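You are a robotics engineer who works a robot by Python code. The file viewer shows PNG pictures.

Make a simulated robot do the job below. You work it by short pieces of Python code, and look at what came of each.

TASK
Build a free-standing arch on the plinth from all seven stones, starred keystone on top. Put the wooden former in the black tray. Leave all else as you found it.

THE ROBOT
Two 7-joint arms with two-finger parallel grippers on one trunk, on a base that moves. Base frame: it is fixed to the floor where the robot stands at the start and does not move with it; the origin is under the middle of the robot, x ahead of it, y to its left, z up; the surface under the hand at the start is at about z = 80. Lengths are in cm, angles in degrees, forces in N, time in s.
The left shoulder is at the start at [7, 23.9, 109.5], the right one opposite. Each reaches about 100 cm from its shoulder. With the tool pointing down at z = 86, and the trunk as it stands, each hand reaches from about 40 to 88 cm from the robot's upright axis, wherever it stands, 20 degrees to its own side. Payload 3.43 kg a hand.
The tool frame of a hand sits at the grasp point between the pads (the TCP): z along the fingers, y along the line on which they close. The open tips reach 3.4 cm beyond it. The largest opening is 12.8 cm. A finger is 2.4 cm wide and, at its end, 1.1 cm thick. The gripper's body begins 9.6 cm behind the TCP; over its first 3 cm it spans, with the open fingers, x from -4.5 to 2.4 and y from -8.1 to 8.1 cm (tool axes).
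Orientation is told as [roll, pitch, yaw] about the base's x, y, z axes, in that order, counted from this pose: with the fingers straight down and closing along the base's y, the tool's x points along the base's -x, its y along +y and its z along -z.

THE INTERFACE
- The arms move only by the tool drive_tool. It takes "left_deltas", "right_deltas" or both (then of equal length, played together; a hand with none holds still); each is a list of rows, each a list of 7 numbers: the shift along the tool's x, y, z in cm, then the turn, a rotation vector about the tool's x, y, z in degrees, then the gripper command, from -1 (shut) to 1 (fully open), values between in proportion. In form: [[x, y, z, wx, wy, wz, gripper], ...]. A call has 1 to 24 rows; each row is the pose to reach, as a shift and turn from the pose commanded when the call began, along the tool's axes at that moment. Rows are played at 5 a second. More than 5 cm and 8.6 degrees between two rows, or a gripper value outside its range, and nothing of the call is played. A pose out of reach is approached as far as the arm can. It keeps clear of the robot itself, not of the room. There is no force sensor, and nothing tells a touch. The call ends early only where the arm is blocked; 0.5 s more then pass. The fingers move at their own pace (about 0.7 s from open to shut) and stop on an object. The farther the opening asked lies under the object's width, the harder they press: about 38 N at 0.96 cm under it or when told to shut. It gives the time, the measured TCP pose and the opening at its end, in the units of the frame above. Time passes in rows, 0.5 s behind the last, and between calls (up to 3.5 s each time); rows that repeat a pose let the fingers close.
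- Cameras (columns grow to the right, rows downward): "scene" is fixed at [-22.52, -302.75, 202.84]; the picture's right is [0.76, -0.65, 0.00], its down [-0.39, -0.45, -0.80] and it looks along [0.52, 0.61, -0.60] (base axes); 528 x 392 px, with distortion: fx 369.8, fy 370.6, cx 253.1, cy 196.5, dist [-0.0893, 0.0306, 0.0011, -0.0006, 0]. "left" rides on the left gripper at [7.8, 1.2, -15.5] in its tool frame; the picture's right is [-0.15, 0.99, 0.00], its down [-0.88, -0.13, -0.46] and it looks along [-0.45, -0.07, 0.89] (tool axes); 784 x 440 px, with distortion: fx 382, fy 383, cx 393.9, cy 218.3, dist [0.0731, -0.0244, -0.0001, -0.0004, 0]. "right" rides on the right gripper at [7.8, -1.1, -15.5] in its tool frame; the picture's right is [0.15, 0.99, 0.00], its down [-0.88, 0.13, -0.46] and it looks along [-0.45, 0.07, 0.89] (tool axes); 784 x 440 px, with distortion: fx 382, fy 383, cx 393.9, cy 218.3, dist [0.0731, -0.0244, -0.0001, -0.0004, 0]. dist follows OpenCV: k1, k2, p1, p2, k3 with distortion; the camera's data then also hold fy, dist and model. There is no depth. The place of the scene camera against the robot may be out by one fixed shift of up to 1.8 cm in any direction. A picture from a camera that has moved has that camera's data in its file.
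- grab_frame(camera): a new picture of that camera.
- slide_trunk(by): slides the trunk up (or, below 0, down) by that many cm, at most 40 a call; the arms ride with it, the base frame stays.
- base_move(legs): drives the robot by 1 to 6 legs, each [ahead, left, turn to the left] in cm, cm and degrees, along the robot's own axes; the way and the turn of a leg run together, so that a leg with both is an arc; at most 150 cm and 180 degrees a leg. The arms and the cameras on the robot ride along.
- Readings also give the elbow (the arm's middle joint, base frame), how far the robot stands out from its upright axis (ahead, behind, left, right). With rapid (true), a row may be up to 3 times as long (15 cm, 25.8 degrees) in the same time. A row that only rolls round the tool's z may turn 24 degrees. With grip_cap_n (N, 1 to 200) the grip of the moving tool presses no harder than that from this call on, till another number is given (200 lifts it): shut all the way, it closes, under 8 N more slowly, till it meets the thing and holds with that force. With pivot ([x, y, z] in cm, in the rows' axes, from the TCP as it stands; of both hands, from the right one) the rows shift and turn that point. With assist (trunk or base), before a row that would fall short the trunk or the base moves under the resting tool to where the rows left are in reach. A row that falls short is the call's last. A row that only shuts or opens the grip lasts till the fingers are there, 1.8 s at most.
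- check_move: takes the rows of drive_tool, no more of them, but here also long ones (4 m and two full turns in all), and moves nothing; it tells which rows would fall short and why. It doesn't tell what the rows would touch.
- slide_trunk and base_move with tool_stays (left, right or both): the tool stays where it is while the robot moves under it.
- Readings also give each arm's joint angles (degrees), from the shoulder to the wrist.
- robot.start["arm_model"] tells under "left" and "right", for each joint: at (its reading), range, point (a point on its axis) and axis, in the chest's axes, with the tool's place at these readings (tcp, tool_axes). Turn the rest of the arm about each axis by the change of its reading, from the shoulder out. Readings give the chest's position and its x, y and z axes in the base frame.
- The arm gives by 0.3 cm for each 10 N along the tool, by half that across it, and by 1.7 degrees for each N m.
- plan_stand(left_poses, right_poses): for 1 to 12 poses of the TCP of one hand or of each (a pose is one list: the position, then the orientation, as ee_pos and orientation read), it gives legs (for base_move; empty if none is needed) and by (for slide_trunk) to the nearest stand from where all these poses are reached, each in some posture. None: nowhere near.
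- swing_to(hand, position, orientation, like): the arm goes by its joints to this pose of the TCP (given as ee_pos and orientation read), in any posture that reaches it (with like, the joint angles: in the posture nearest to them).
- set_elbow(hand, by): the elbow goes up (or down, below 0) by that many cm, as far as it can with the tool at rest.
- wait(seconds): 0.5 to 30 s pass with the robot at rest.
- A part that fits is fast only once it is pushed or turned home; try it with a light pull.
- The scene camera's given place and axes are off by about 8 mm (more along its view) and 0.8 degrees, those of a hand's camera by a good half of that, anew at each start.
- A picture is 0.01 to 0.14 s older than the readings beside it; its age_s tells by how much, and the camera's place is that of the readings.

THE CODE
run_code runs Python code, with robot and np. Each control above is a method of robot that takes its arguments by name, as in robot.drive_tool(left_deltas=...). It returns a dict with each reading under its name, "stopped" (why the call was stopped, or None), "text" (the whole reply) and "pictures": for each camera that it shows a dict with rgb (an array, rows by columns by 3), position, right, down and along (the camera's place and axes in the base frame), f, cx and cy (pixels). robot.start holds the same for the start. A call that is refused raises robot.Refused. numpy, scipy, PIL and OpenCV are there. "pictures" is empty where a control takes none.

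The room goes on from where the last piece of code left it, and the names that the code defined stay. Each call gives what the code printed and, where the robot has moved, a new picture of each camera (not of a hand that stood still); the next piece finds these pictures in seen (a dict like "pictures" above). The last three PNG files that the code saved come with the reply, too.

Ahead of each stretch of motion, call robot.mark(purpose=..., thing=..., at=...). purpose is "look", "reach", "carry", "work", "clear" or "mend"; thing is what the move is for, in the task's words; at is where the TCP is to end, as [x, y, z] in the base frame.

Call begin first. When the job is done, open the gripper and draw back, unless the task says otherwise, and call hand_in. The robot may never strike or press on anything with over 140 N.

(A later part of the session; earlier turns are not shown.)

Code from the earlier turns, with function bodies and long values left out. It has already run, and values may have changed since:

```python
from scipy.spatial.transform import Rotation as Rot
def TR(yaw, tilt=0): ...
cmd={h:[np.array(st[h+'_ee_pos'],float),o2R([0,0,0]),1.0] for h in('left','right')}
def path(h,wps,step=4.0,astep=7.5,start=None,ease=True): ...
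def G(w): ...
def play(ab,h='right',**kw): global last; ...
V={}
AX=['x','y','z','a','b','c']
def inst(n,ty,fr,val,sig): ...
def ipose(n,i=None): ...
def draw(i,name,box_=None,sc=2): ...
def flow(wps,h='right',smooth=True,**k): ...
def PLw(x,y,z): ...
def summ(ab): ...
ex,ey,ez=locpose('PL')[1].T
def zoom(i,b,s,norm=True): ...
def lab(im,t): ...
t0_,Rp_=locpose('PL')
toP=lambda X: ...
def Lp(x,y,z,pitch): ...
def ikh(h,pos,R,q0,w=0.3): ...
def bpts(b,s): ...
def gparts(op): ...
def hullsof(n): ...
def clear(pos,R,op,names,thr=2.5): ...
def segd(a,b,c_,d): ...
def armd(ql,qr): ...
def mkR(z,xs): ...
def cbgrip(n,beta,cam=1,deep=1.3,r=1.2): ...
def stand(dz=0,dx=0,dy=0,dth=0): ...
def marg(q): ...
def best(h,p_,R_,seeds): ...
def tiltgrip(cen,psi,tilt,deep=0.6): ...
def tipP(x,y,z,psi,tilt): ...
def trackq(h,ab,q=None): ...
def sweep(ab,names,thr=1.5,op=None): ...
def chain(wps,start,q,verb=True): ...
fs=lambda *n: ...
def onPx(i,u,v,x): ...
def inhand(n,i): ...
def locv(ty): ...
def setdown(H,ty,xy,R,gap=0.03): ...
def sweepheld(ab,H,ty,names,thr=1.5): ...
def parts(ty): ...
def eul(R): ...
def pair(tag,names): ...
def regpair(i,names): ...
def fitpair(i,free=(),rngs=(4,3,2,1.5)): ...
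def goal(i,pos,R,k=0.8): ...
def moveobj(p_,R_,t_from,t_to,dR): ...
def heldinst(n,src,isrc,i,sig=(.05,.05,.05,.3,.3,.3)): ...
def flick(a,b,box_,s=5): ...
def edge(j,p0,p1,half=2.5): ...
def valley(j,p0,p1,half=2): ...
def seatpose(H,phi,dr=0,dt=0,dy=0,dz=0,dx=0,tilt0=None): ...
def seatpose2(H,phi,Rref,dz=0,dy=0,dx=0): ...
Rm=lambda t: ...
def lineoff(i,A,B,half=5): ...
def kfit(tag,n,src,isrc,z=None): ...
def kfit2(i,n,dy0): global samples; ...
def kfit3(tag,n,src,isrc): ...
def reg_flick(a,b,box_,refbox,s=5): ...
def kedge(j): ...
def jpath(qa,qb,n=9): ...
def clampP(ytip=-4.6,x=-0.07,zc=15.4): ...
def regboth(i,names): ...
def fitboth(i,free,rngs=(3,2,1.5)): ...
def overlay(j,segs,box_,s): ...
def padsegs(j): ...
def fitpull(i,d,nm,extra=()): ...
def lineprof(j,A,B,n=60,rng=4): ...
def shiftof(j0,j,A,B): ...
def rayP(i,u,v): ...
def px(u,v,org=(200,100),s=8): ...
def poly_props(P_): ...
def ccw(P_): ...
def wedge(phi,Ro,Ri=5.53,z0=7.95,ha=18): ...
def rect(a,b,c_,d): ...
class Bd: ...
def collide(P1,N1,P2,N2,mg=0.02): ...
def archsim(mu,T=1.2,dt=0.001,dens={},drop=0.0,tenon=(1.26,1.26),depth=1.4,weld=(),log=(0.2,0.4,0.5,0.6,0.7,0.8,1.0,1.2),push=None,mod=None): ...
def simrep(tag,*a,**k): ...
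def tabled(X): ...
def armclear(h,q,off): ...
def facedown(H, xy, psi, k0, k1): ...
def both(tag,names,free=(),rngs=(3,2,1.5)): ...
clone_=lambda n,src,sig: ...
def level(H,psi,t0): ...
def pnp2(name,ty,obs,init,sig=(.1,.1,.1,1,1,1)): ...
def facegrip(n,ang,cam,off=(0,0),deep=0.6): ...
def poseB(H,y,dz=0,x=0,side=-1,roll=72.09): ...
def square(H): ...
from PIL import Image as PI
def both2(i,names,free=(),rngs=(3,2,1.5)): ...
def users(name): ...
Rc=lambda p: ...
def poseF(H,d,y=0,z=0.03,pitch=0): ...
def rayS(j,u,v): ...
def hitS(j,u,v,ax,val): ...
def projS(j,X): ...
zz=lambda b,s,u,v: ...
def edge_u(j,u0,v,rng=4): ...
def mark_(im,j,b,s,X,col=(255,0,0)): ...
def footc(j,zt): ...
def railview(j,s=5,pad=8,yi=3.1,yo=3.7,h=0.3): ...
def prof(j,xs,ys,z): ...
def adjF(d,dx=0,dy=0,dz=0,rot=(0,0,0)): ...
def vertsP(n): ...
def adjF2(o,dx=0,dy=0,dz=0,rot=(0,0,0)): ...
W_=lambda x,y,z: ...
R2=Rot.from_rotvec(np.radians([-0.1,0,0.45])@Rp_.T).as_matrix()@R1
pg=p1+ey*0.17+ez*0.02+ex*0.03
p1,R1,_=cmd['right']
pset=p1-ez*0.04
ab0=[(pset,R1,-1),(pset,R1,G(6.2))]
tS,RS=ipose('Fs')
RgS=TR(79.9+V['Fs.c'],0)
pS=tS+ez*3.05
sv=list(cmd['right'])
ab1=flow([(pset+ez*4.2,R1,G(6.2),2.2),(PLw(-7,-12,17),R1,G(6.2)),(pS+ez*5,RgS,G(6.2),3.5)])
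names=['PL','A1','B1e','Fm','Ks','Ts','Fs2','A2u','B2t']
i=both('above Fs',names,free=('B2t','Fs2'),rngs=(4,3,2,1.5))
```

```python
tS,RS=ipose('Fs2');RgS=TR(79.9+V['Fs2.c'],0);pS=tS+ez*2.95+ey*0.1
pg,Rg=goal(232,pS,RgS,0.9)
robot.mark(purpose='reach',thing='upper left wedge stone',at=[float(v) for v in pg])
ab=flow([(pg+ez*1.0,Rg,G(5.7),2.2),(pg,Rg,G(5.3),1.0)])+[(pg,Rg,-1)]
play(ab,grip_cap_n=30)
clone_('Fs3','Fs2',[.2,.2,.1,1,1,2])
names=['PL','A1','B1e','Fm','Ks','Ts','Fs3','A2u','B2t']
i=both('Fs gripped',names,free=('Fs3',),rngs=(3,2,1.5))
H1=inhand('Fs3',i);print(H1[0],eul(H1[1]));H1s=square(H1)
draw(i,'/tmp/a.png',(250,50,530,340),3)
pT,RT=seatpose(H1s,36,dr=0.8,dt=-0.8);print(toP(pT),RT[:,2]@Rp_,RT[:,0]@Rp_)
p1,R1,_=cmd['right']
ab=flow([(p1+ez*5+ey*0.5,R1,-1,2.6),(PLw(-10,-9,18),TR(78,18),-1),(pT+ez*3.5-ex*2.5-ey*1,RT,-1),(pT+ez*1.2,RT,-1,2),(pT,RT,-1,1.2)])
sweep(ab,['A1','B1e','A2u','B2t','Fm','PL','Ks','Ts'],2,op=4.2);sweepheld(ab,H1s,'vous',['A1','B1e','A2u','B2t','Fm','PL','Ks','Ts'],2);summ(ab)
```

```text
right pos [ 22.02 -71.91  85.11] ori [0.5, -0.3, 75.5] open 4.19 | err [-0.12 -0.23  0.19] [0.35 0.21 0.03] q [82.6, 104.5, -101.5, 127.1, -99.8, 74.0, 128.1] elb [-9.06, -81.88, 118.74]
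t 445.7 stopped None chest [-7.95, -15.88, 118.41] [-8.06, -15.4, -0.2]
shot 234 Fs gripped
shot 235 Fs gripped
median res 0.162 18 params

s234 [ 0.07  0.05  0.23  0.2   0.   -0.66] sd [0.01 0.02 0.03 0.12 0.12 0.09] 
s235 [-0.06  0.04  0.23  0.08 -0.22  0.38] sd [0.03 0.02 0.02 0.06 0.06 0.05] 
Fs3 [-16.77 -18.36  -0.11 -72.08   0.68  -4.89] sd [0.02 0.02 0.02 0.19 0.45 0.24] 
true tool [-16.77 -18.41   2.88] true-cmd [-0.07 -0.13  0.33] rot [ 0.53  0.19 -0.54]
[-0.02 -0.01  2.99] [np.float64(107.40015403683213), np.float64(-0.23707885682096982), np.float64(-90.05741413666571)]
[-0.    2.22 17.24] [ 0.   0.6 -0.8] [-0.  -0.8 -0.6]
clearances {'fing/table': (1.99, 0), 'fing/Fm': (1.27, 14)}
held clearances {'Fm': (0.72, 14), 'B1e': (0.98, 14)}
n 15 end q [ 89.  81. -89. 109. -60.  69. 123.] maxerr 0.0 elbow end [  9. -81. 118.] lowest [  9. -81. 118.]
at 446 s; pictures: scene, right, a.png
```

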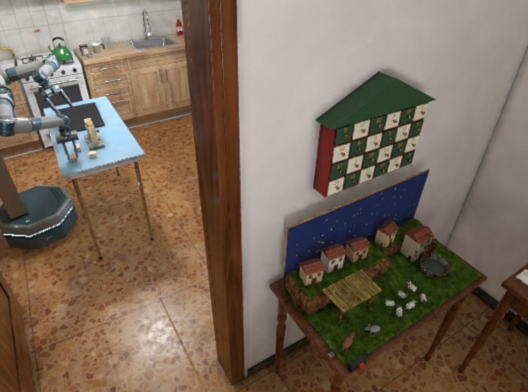

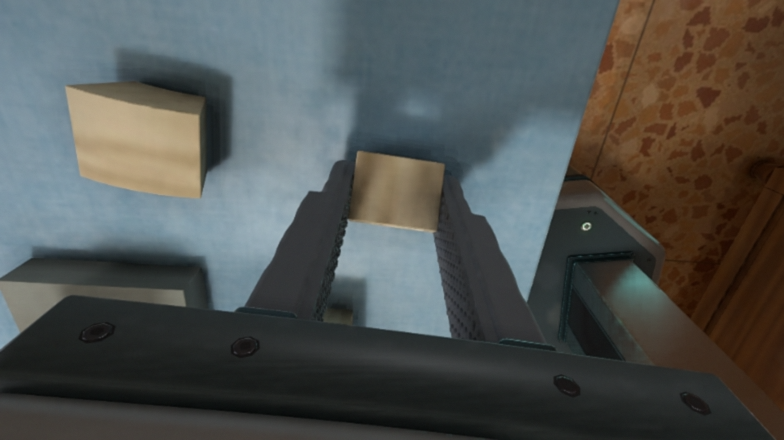

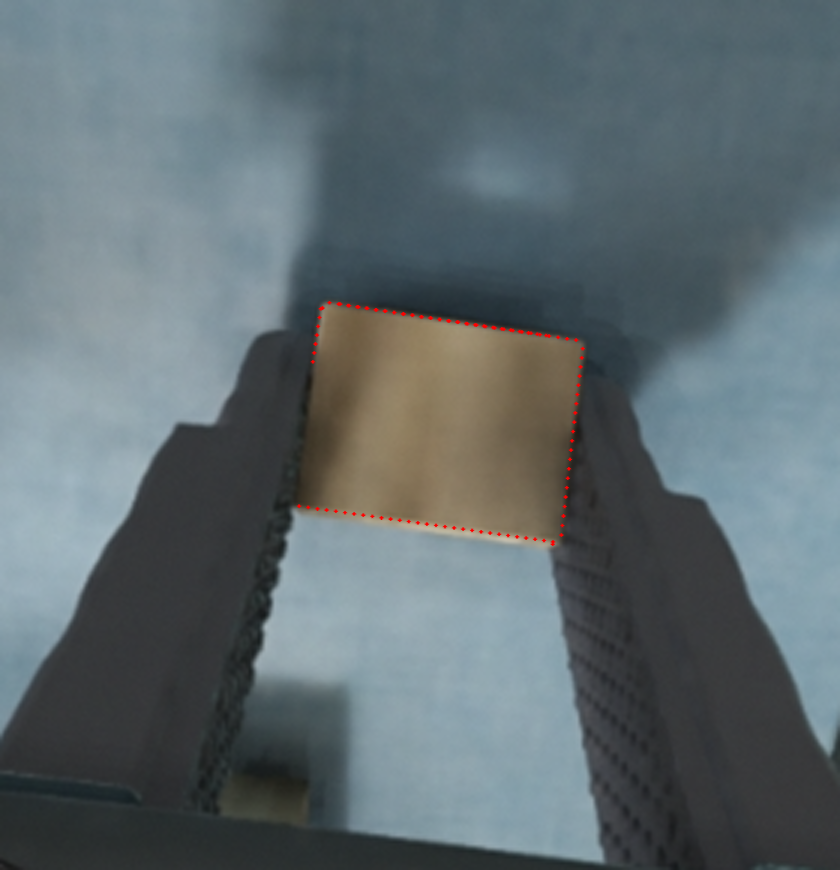

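```python
robot.mark(purpose='carry',thing='upper left wedge stone',at=[float(v) for v in seatpose(H1s,36)[0]])
play(ab)
def heldinst(n,ty,H,off=(0,-0.25,0.2),sig=[.3,.3,.3,1.5,1.5,1.5]):
    p_,R_,_=cmd['right'];t_=p_+R_@H[0]+Rp_@np.array(off);inst(n,ty,'plinth',[*toP(t_),*eul(Rp_.T@R_@H[1])],sig)
heldinst('C1a','vous',H1s)
names=['PL','A1','B1e','Fm','Ks','Ts','C1a','A2u','B2t']
i=both('C1 over',names,free=('C1a',),rngs=(5,3,2,1.5))
print(inhand('C1a',i)[0],eul(inhand('C1a',i)[1]))
draw(i,'/tmp/a.png',(250,0,530,340),3);draw(i+1,'/tmp/b.png',(320,120,520,310),5)
```

```text
right pos [ 42.24 -54.67  99.89] ori [0.3, -36.7, 79.7] open 4.19 | err [ 0.05 -0.24  0.28] [0.14 0.22 0.  ] q [91.4, 81.5, -90.3, 110.2, -59.5, 69.0, 123.3] elb [8.51, -81.65, 118.65]
t 449.1 stopped None chest [-7.78, -15.9, 118.38] [-8.06, -15.4, -0.2]
shot 236 C1 over
shot 237 C1 over
median res 0.163 18 params

s236 [ 0.09  0.06 -0.07  0.15 -0.04  0.08] sd [0.01 0.04 0.02 0.12 0.06 0.07] 
s237 [-0.07  0.04  0.23  0.1  -0.24  0.39] sd [0.03 0.02 0.02 0.06 0.06 0.05] 
C1a [  0.12   3.63  15.28 -35.94  -0.85  -0.29] sd [0.02 0.02 0.02 0.2  0.28 0.35] 
true tool [ 0.1   1.99 17.54] true-cmd [ 0.1  -0.23  0.3 ] rot [0.15 0.22 0.19]
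[ 0.04 -0.03  2.79] [np.float64(107.30089348784624), np.float64(1.1454926355688466), np.float64(-90.2563633947975)]
at 449 s; pictures: scene, right, a.png, b.png
```

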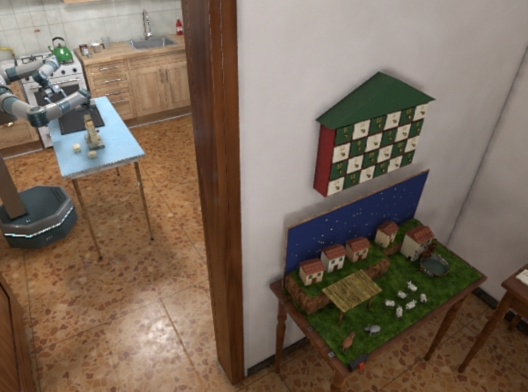

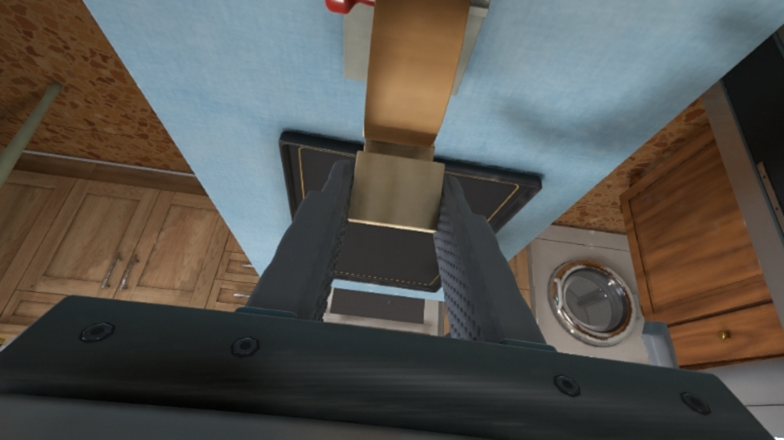

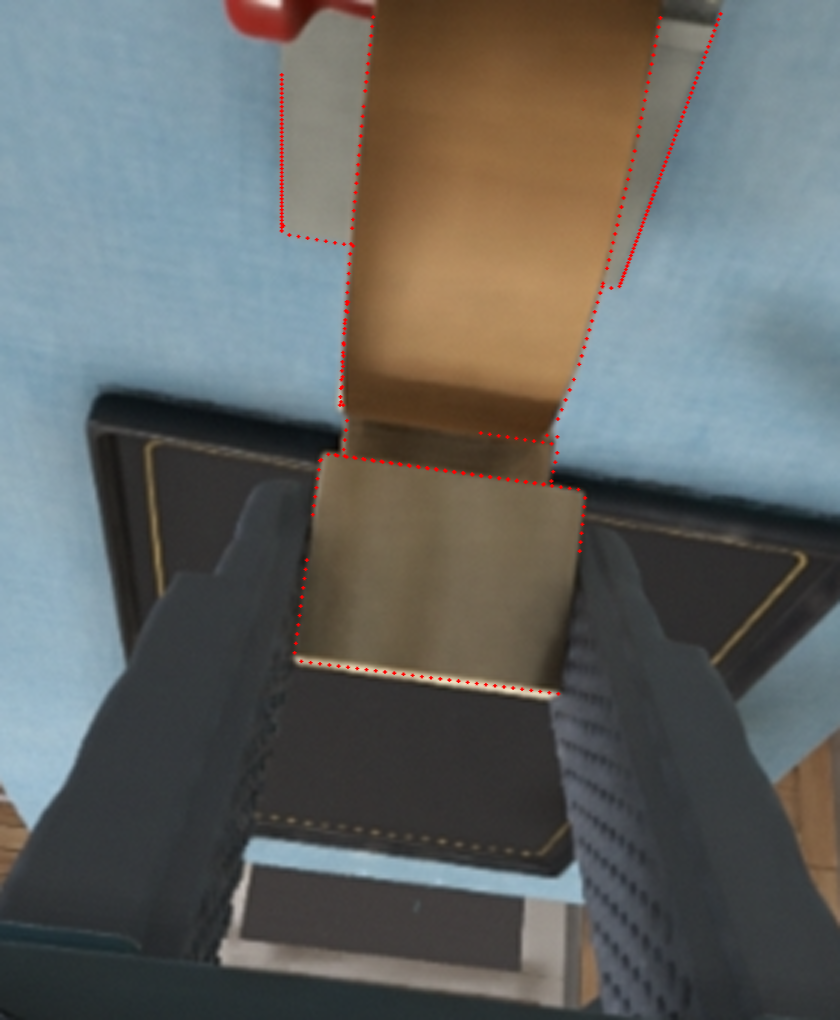

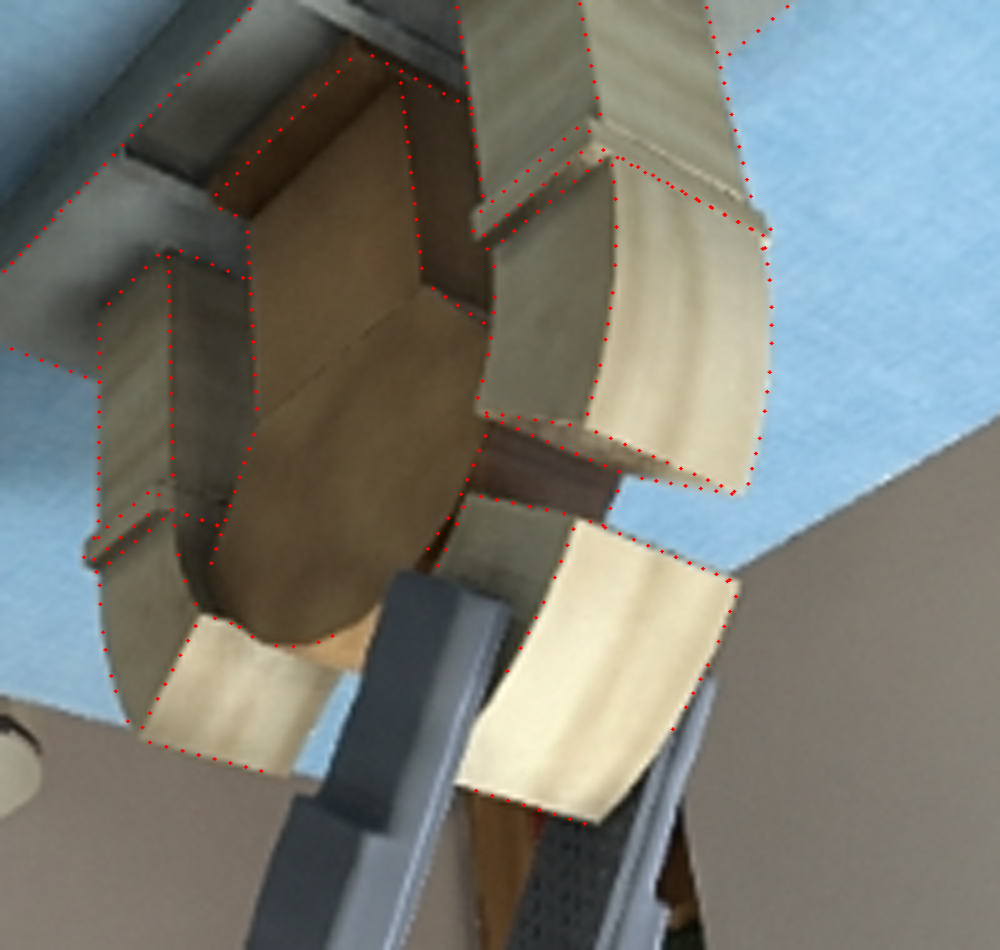

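```python
p1,R1,_=cmd['right'];R2=Rot.from_rotvec(np.radians([0,0.2,0])@Rp_.T).as_matrix()@R1
pg=p1-ex*0.13+ey*0.55-ez*1.43
robot.mark(purpose='carry',thing='upper left wedge stone',at=[float(v) for v in pg])
play(path('right',[(p1-ex*0.13+ey*0.5-ez*0.9,R2,-1,0.6),(pg,R2,-1,0.3)]))
inst('C1b','vous','plinth',[0,4.2,13.8,-36,-.3,0],[.3,.3,.3,1.5,1.5,1.5])
names=['PL','A1','B1e','Fm','Ks','Ts','C1b','A2u','B2t']
i=both('C1 low',names,free=('C1b',),rngs=(3,2,1.5))
print(inhand('C1b',i)[0],eul(inhand('C1b',i)[1]))
PI.fromarray(zoom(i,(330,90,470,250),6)).save('/tmp/a.png');PI.fromarray(zoom(i+1,(390,180,490,280),9)).save('/tmp/b.png')
```

```text
right pos [ 42.05 -54.29  98.41] ori [0.1, -36.8, 79.8] open 4.19 | err [-0.11 -0.43  0.23] [ 0.18 -0.15 -0.02] q [89.8, 81.5, -90.9, 111.0, -60.5, 66.8, 123.0] elb [8.51, -81.73, 118.56]
t 450.2 stopped None chest [-7.79, -15.87, 118.39] [-8.06, -15.4, -0.2]
shot 238 C1 low
shot 239 C1 low
median res 0.191 18 params

s238 [ 0.   -0.1  -0.13  0.1   0.06  0.16] sd [0.01 0.01 0.02 0.08 0.06 0.08] 
s239 [-0.08  0.    0.25  0.19 -0.24  0.42] sd [0.03 0.02 0.03 0.06 0.06 0.05] 
C1b [ -0.05   3.99  13.8  -38.45  -0.7   -1.24] sd [0.02 0.03 0.02 0.58 0.34 0.46] 
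true tool [-0.14  2.46 16.05] true-cmd [-0.01 -0.31  0.24] rot [ 0.19 -0.11  0.23]
[ 0.12 -0.1   2.71] [np.float64(104.76560952489208), np.float64(1.5132757752313937), np.float64(-89.29605085146514)]
at 450 s; pictures: scene, right, a.png, b.png
```

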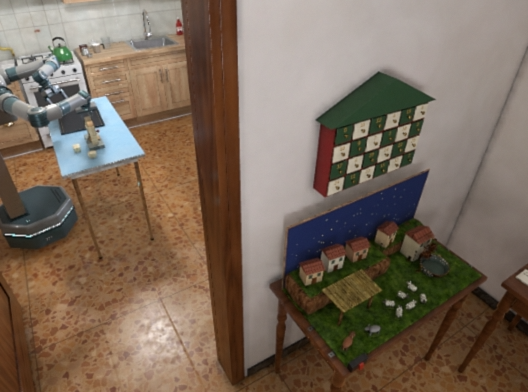

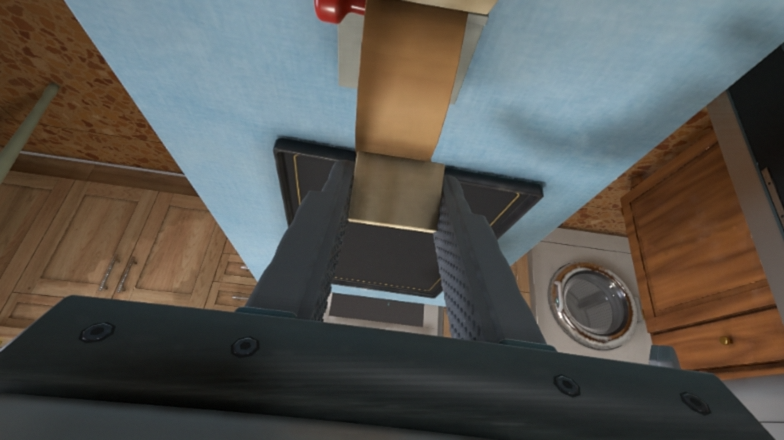

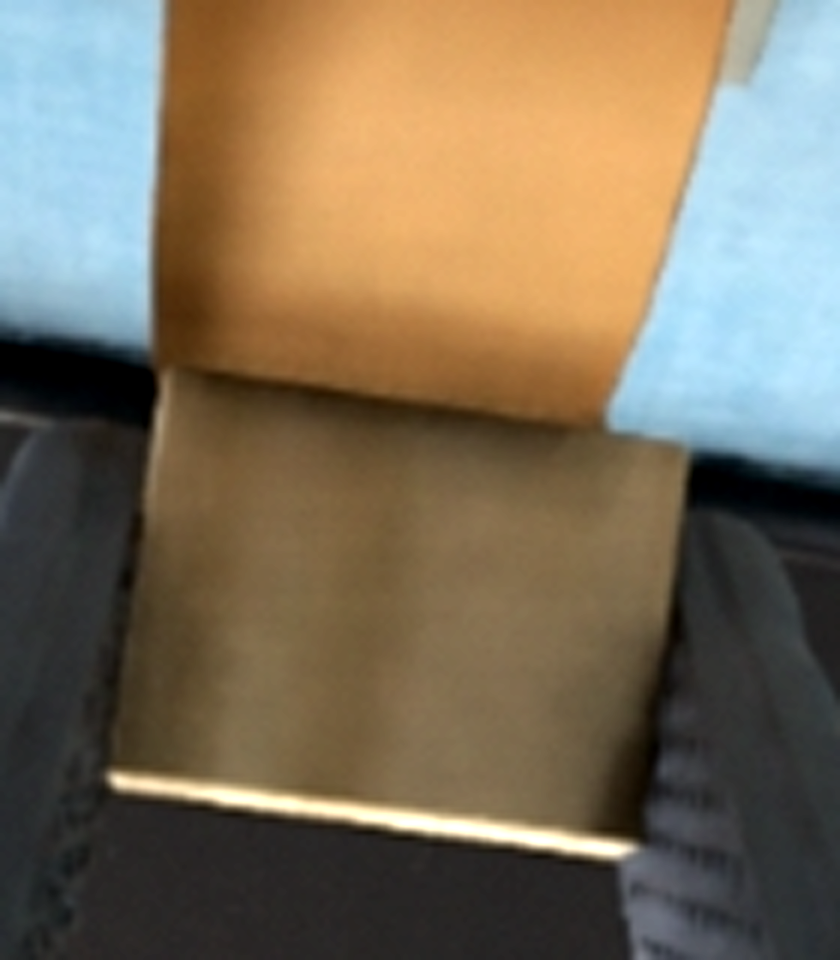

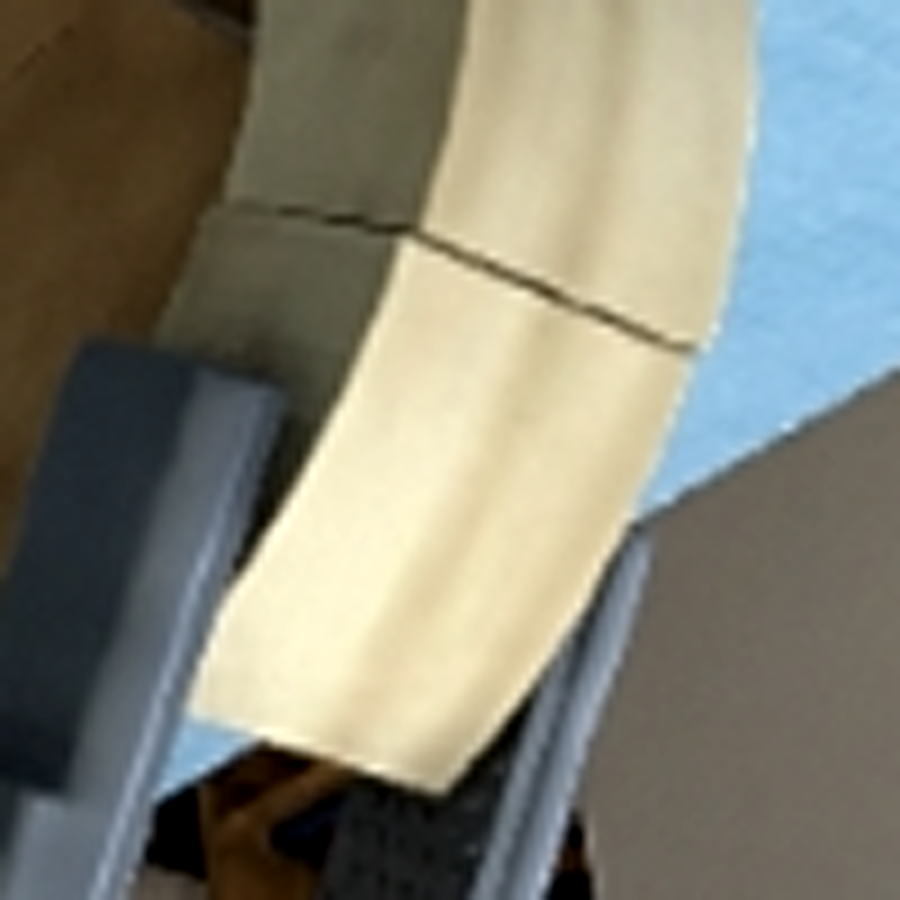

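```python
p1,R1,_=cmd['right'];pset=p1+ey*0.12-ez*0.06+ex*0.03
ab0=[(pset,R1,-1),(pset,R1,-1),(pset,R1,G(6.2))]
tS,RS=ipose('Ts');RgS=TR(79.9+V['Ts.c']+180,0);pS=tS+ez*2.9
sv=list(cmd['right']);cmd['right']=list(ab0[-1])
ab1=flow([(pset-R1[:,2]*4.6+ez*0.6,R1,G(6.2),2.4),(PLw(-3,-11,20),TR(115,18),G(6.2)),(pS+ez*5,RgS,G(6.2),3.5)])
cmd['right']=sv
inst('C1c','vous','plinth',[-0.03,4.17,13.68,-36,0,0],[.15,.15,.15,1,1,1])
sweep(ab1,['A1','B1e','A2u','B2t','Fm','PL','Ks','Ts','C1c'],1.5);summ(ab1)
robot.mark(purpose='carry',thing='upper left wedge stone',at=[float(v) for v in pset])
play(ab0)
robot.mark(purpose='reach',thing='upper right wedge stone',at=[float(v) for v in pS])
play(ab1)
clone_('Ts2','Ts',[.2,.2,.05,.5,.5,2]);clone_('Fn','Fm',[.1,.1,.02,.1,.1,1])
names=['PL','A1','B1e','Fn','Ks','Ts2','A2u','B2t','C1c']
i=both('above Ts',names,free=('Ts2','C1c','Fn'),rngs=(4,3,2,1.5))
draw(i,'/tmp/a.png',(250,50,530,340),3);draw(i+1,'/tmp/b.png',(320,120,520,310),5)
```

```text
clearances {'fing/Fm': (0.96, 0), 'fing/C1c': (0.81, 3)}
n 18 end q [ 88.  92. -96. 109. -93.  82.  36.] maxerr 0.0 elbow end [  1. -83. 118.] lowest [  1. -83. 118.]
right pos [ 42.1  -53.96  98.1 ] ori [0.3, -36.7, 79.7] open 6.16 | err [-0.11 -0.21 -0.02] [0.11 0.02 0.  ] q [89.4, 81.2, -91.0, 111.1, -60.7, 66.3, 123.1] elb [8.4, -81.48, 118.07]
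t 451.0 stopped None chest [-7.75, -15.88, 118.38] [-8.06, -15.4, -0.2]
right pos [ 33.42 -75.74  89.99] ori [-0.2, -0.3, 161.5] open 6.16 | err [-0.07 -0.06  0.2 ] [0.29 0.22 0.36] q [82.4, 92.3, -89.7, 109.5, -92.1, 82.9, 35.8] elb [0.37, -82.62, 118.53]
t 455.0 stopped None chest [-7.83, -15.91, 118.39] [-8.06, -15.4, -0.2]
shot 240 above Ts
shot 241 above Ts
median res 0.205 30 params

s240 [ 0.11  0.03  0.08  0.3  -0.17  0.04] sd [0.01 0.01 0.01 0.05 0.03 0.06] 
s241 [-0.1   0.02  0.21  0.09 -0.27  0.44] sd [0.03 0.03 0.03 0.06 0.06 0.05] 
Ts2 [ -4.78 -20.22  -0.53   0.46   0.13 -97.84] sd [0.02 0.01 0.03 0.34 0.45 0.21] 
C1c [ -0.07   4.08  13.7  -35.54  -0.25   0.3 ] sd [0.07 0.07 0.05 0.6  0.44 0.47] 
Fn [0.17 0.07 0.07 0.14 0.12 1.23] sd [0.03 0.02 0.02 0.1  0.09 0.27] 
true tool [ -4.87 -20.43   7.52] true-cmd [-0.04 -0.2   0.11] rot [0.57 0.12 0.53]
at 455 s; pictures: scene, right, a.png, b.png
```

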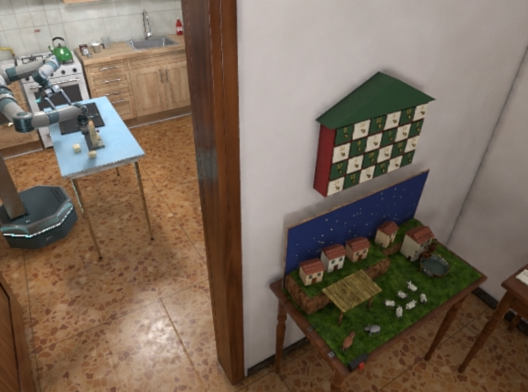

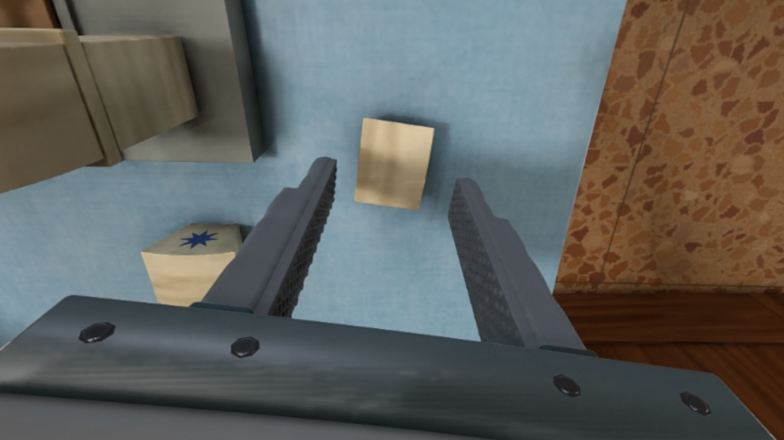

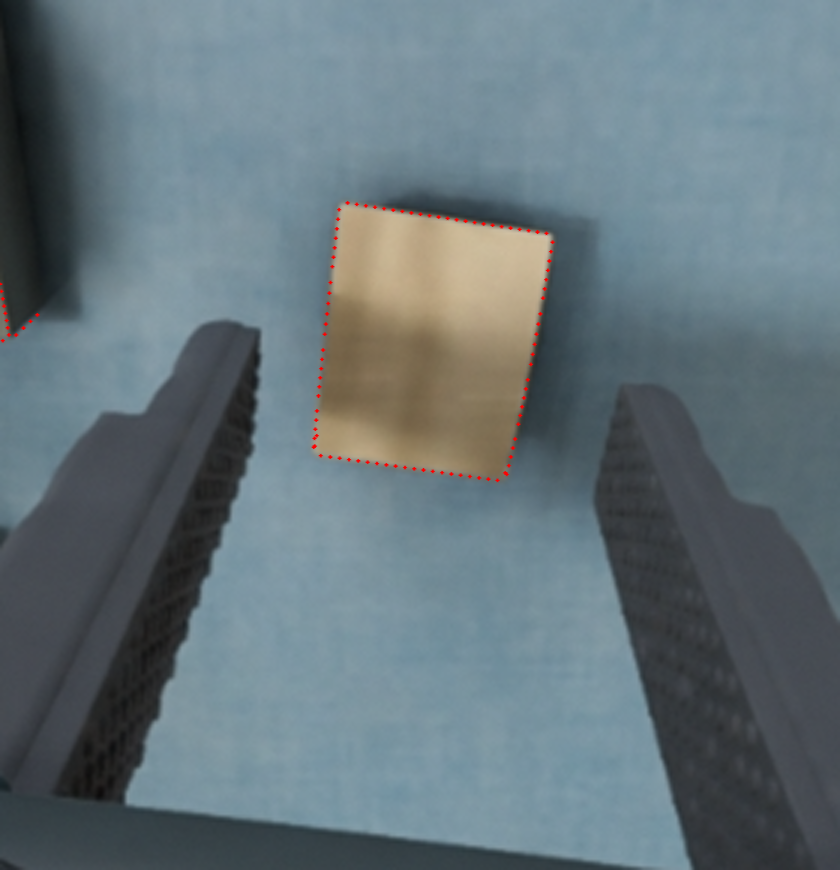

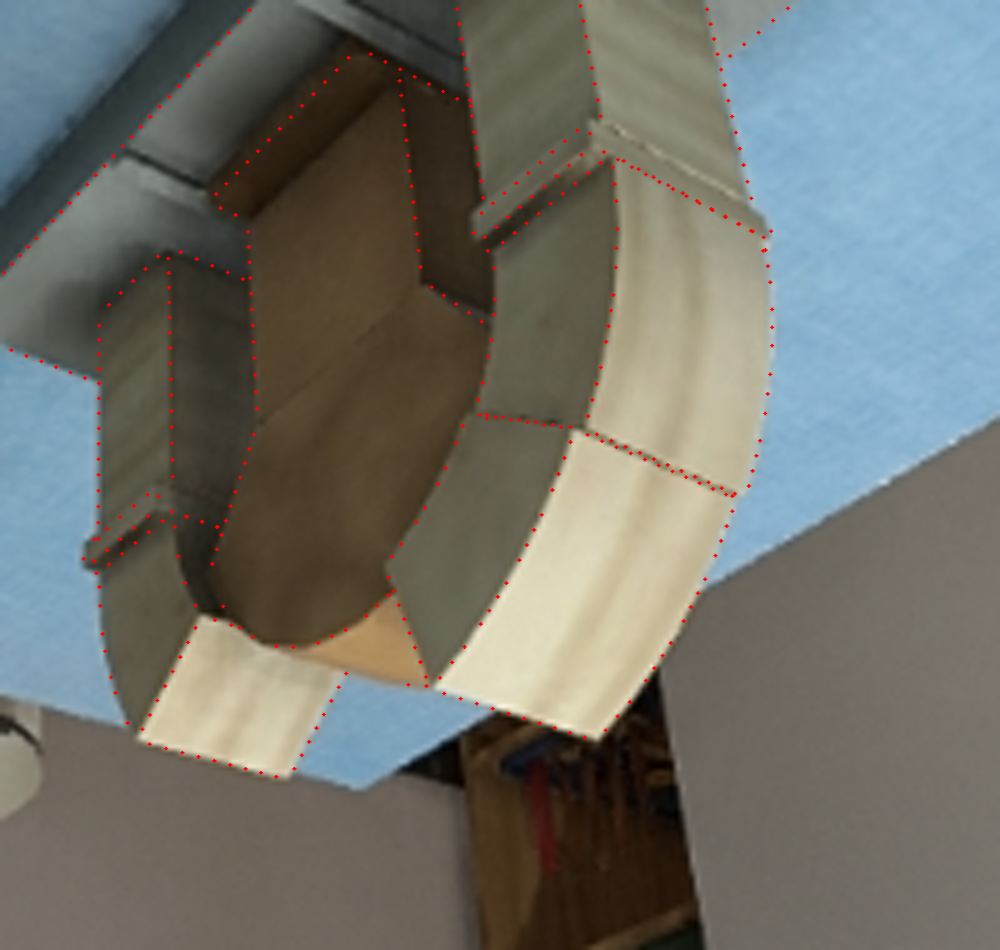

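```python
tS,RS=ipose('Ts2');RgS=TR(79.9+V['Ts2.c']+180,0);pS=tS+ez*2.85
pg,Rg=goal(240,pS,RgS,0.9)
robot.mark(purpose='reach',thing='upper right wedge stone',at=[float(v) for v in pg])
ab=flow([(pg+ez*1.0,Rg,G(5.7),2.2),(pg,Rg,G(5.3),1.0)])+[(pg,Rg,-1)]
play(ab,grip_cap_n=30)
clone_('Ts3','Ts2',[.2,.2,.1,1,1,2])
names=['PL','A1','B1e','Fn','Ks','Ts3','A2u','B2t','C1c']
i=both('Ts gripped',names,free=('Ts3',),rngs=(3,2,1.5))
H2=inhand('Ts3',i);print(H2[0],eul(H2[1]));H2s=square(H2)
draw(i,'/tmp/a.png',(250,50,530,340),3)
pT,RT=seatpose(H2s,-36,dr=0.9,dt=0.6);print(toP(pT),RT[:,2]@Rp_,RT[:,0]@Rp_)
p1,R1,_=cmd['right']
ab=flow([(p1+ez*5,R1,-1,2.6),(PLw(-2.5,-16,16),TR(118,18),-1),(pT-RT[:,2]*2.5+ez*0.6,RT,-1),(pT,RT,-1,1.3)])
sweep(ab,['A1','B1e','A2u','B2t','Fn','PL','Ks','C1c'],2,op=4.2);sweepheld(ab,H2s,'vous',['A1','B1e','A2u','B2t','Fn','PL','Ks','C1c'],2);summ(ab)
```

```text
right pos [ 33.45 -75.77  84.8 ] ori [0.3, -0.2, 162.0] open 4.17 | err [-0.15 -0.26  0.2 ] [0.3  0.3  0.41] q [77.4, 90.5, -92.9, 108.2, -95.3, 75.5, 36.3] elb [1.4, -82.21, 117.33]
t 457.1 stopped None chest [-7.81, -15.93, 118.38] [-8.06, -15.4, -0.2]
shot 242 Ts gripped
shot 243 Ts gripped
median res 0.186 18 params

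s242 [ 0.02 -0.09  0.    0.   -0.1  -0.02] sd [0.01 0.01 0.04 0.15 0.05 0.07] 
s243 [-0.09  0.03  0.2   0.07 -0.29  0.43] sd [0.03 0.02 0.02 0.05 0.06 0.05] 
Ts3 [ -4.76 -20.3   -0.45   0.88   0.08 -97.7 ] sd [0.02 0.02 0.05 0.19 0.55 0.18] 
true tool [ -4.68 -20.32   2.39] true-cmd [ 0.07 -0.29  0.17] rot [0.17 0.25 0.61]
[-0.08 -0.03  2.84] [np.float64(-179.03148439504378), np.float64(-0.43901537137813806), np.float64(90.02289860728054)]
[ 0.   -6.02 17.04] [-0.   0.6 -0.8] [ 0.  -0.8 -0.6]
clearances {'fing/table': (1.65, 0), 'fing/B2t': (1.63, 19), 'fing/Fn': (1.92, 19)}
held clearances {'B2t': (0.81, 19), 'Fn': (0.81, 19)}
n 20 end q [ 85.  86. -85. 101. -56.  75. 111.] maxerr 0.0 elbow end [  5. -82. 118.] lowest [  2. -82. 118.]
at 457 s; pictures: scene, right, a.png
```

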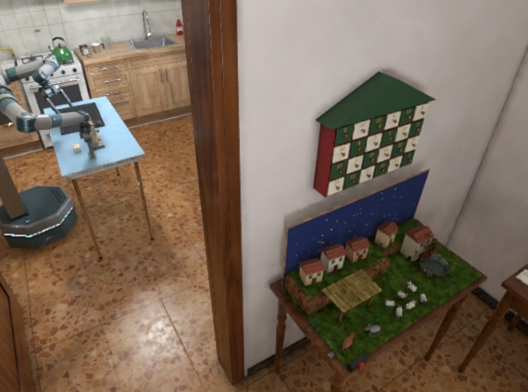

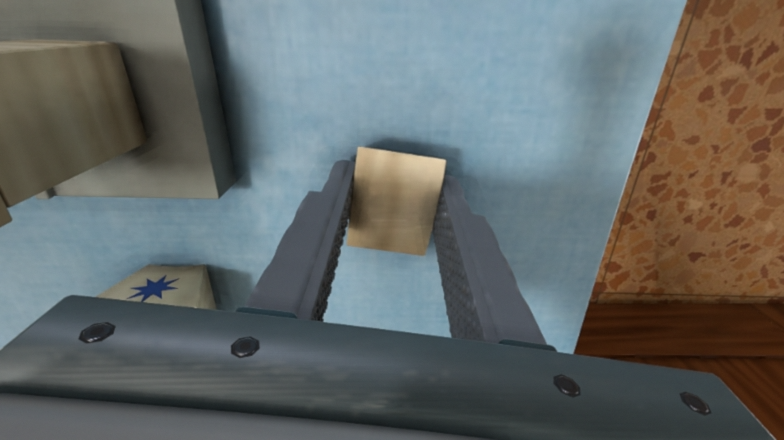

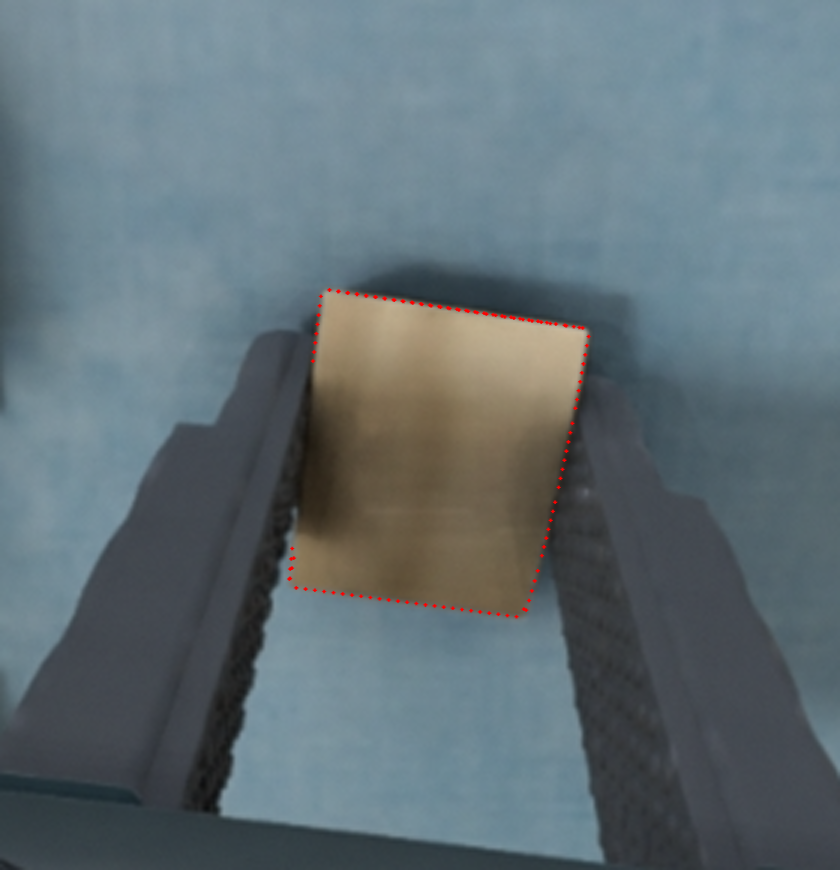

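```python
V['Ts3.a']=0.3;H2s=square(inhand('Ts3',242))
pT,RT=seatpose(H2s,-36,dr=0.8,dt=0.55);pT=pT-Rp_@np.array([0.05,-0.25,0.2])
ab=flow([(p1+ez*5,R1,-1,2.6),(PLw(-2.5,-16,16),TR(118,18),-1),(pT-RT[:,2]*2.5+ez*0.6,RT,-1),(pT,RT,-1,1.3)])
robot.mark(purpose='carry',thing='upper right wedge stone',at=[float(v) for v in seatpose(H2s,-36)[0]])
play(ab)
heldinst('C2a','vous',H2s)
names=['PL','A1','B1e','Fn','Ks','C2a','A2u','B2t','C1c']
i=both('C2 over',names,free=('C2a',),rngs=(5,3,2,1.5))
print(inhand('C2a',i)[0],eul(inhand('C2a',i)[1]))
draw(i,'/tmp/a.png',(250,0,530,340),3);draw(i+1,'/tmp/b.png',(320,120,520,310),5)
```

```text
right pos [ 40.78 -62.56  99.35] ori [0.3, -36.3, 79.9] open 4.17 | err [ 0.04 -0.31  0.23] [-0.05  0.25  0.2 ] q [86.1, 86.3, -85.5, 102.5, -56.9, 75.6, 111.9] elb [4.85, -82.01, 118.41]
t 461.5 stopped None chest [-7.74, -16.01, 118.44] [-8.06, -15.4, -0.2]
shot 244 C2 over
shot 245 C2 over
median res 0.195 18 params

s244 [-0.01 -0.06  0.   -0.09  0.08 -0.12] sd [0.01 0.01 0.01 0.05 0.03 0.04] 
s245 [-0.09  0.04  0.19  0.05 -0.26  0.41] sd [0.03 0.03 0.02 0.06 0.06 0.05] 
C2a [  0.07  -4.33  14.8  -35.25   0.3  179.51] sd [0.01 0.02 0.01 0.17 0.29 0.29] 
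true tool [ 0.04 -6.02 17.01] true-cmd [ 0.09 -0.29  0.26] rot [-0.13  0.23  0.15]
[-0.06 -0.04  2.78] [np.float64(-178.99113247011897), np.float64(-0.8137516372867344), np.float64(90.20351054523387)]
at 461 s; pictures: scene, right, a.png, b.png
```

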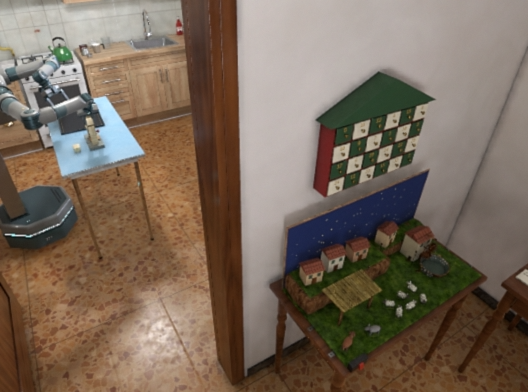

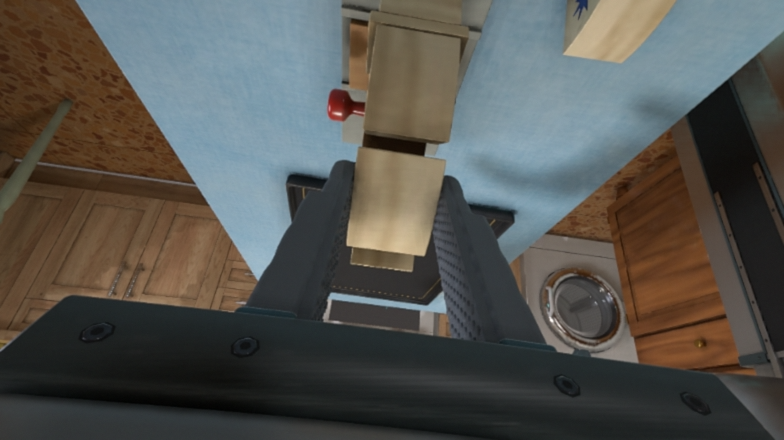

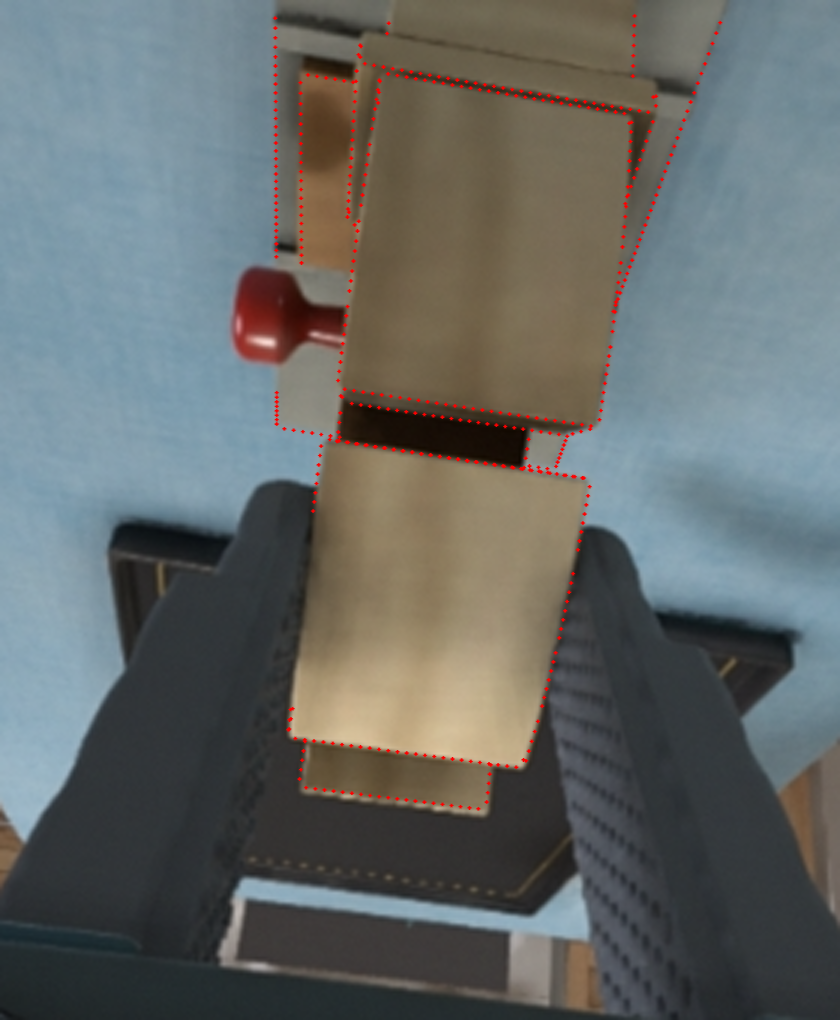

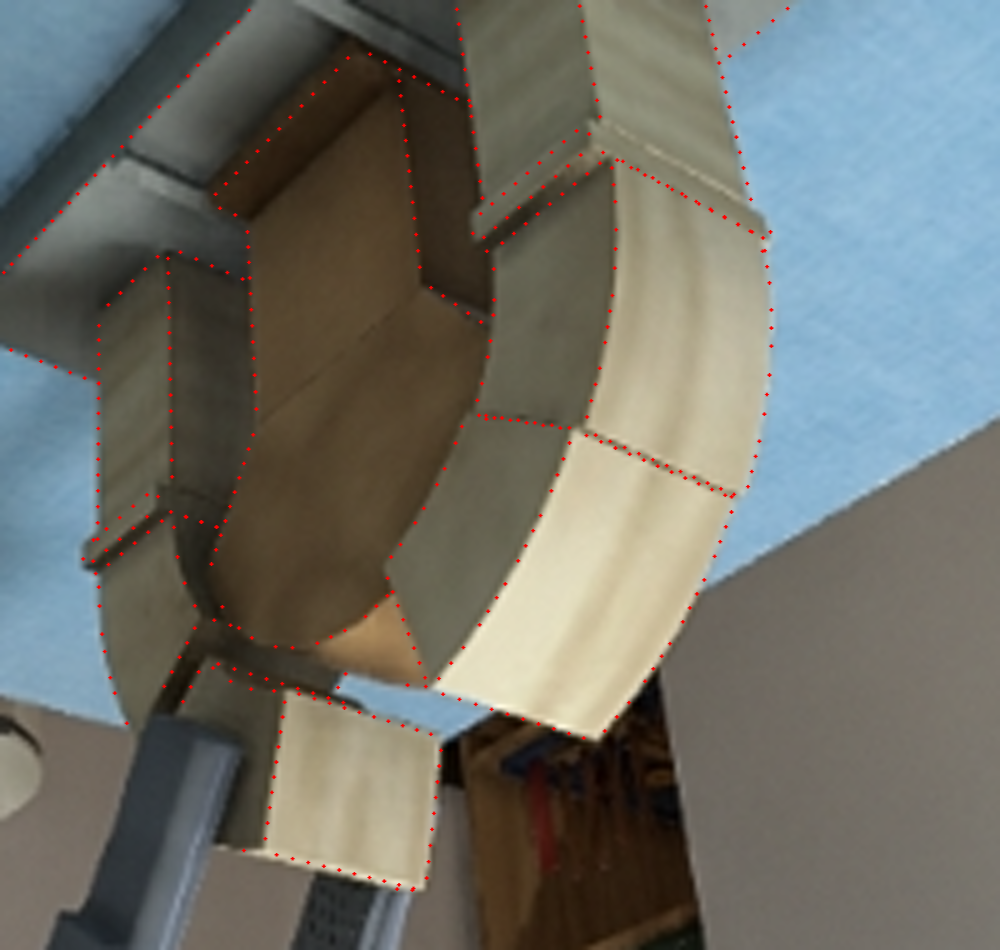

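```python
pg,Rg=adjF2((0.07,-4.33,14.8),-0.10,0.15,-1.03,(0.6,0,0.2))
robot.mark(purpose='carry',thing='upper right wedge stone',at=[float(v) for v in pg])
play(path('right',[(pg+ez*0.4-ey*0.05,Rg,-1,0.4),(pg,Rg,-1,0.2)]))
inst('C2b','vous','plinth',[-0.03,-4.18,13.78,-36,0,180],[.3,.3,.3,1.5,1.5,1.5])
names=['PL','A1','B1e','Fn','Ks','C2b','A2u','B2t','C1c']
i=both('C2 low',names,free=('C2b',),rngs=(3,2,1.5))
print(inhand('C2b',i)[0],eul(inhand('C2b',i)[1]))
PI.fromarray(zoom(i,(330,90,470,250),6)).save('/tmp/a.png');PI.fromarray(zoom(i+1,(325,200,425,300),9)).save('/tmp/b.png')
```

```text
right pos [ 40.61 -62.47  98.42] ori [0.6, -36.9, 79.8] open 4.17 | err [-0.06 -0.36  0.35] [-0.01  0.49  0.08] q [84.9, 86.3, -86.0, 102.0, -56.2, 74.4, 110.4] elb [4.56, -82.09, 118.05]
t 463.0 stopped None chest [-7.89, -15.95, 118.37] [-8.06, -15.4, -0.2]
shot 246 C2 low
shot 247 C2 low
median res 0.239 18 params

s246 [ 0.04 -0.14  0.1  -0.3   0.17 -0.26] sd [0.01 0.01 0.01 0.06 0.03 0.04] 
s247 [-0.09  0.03  0.2   0.08 -0.28  0.43] sd [0.03 0.03 0.02 0.06 0.06 0.05] 
C2b [ -0.    -4.38  13.86 -35.77  -0.39 179.93] sd [0.01 0.02 0.01 0.23 0.32 0.3 ] 
true tool [-0.04 -5.97 16.01] true-cmd [ 0.11 -0.37  0.31] rot [-0.26  0.61 -0.12]
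[ 0.01 -0.06  2.68] [np.float64(-179.03779522949372), np.float64(-0.2602149990066053), np.float64(89.99481070007789)]
at 463 s; pictures: scene, right, a.png, b.png
```

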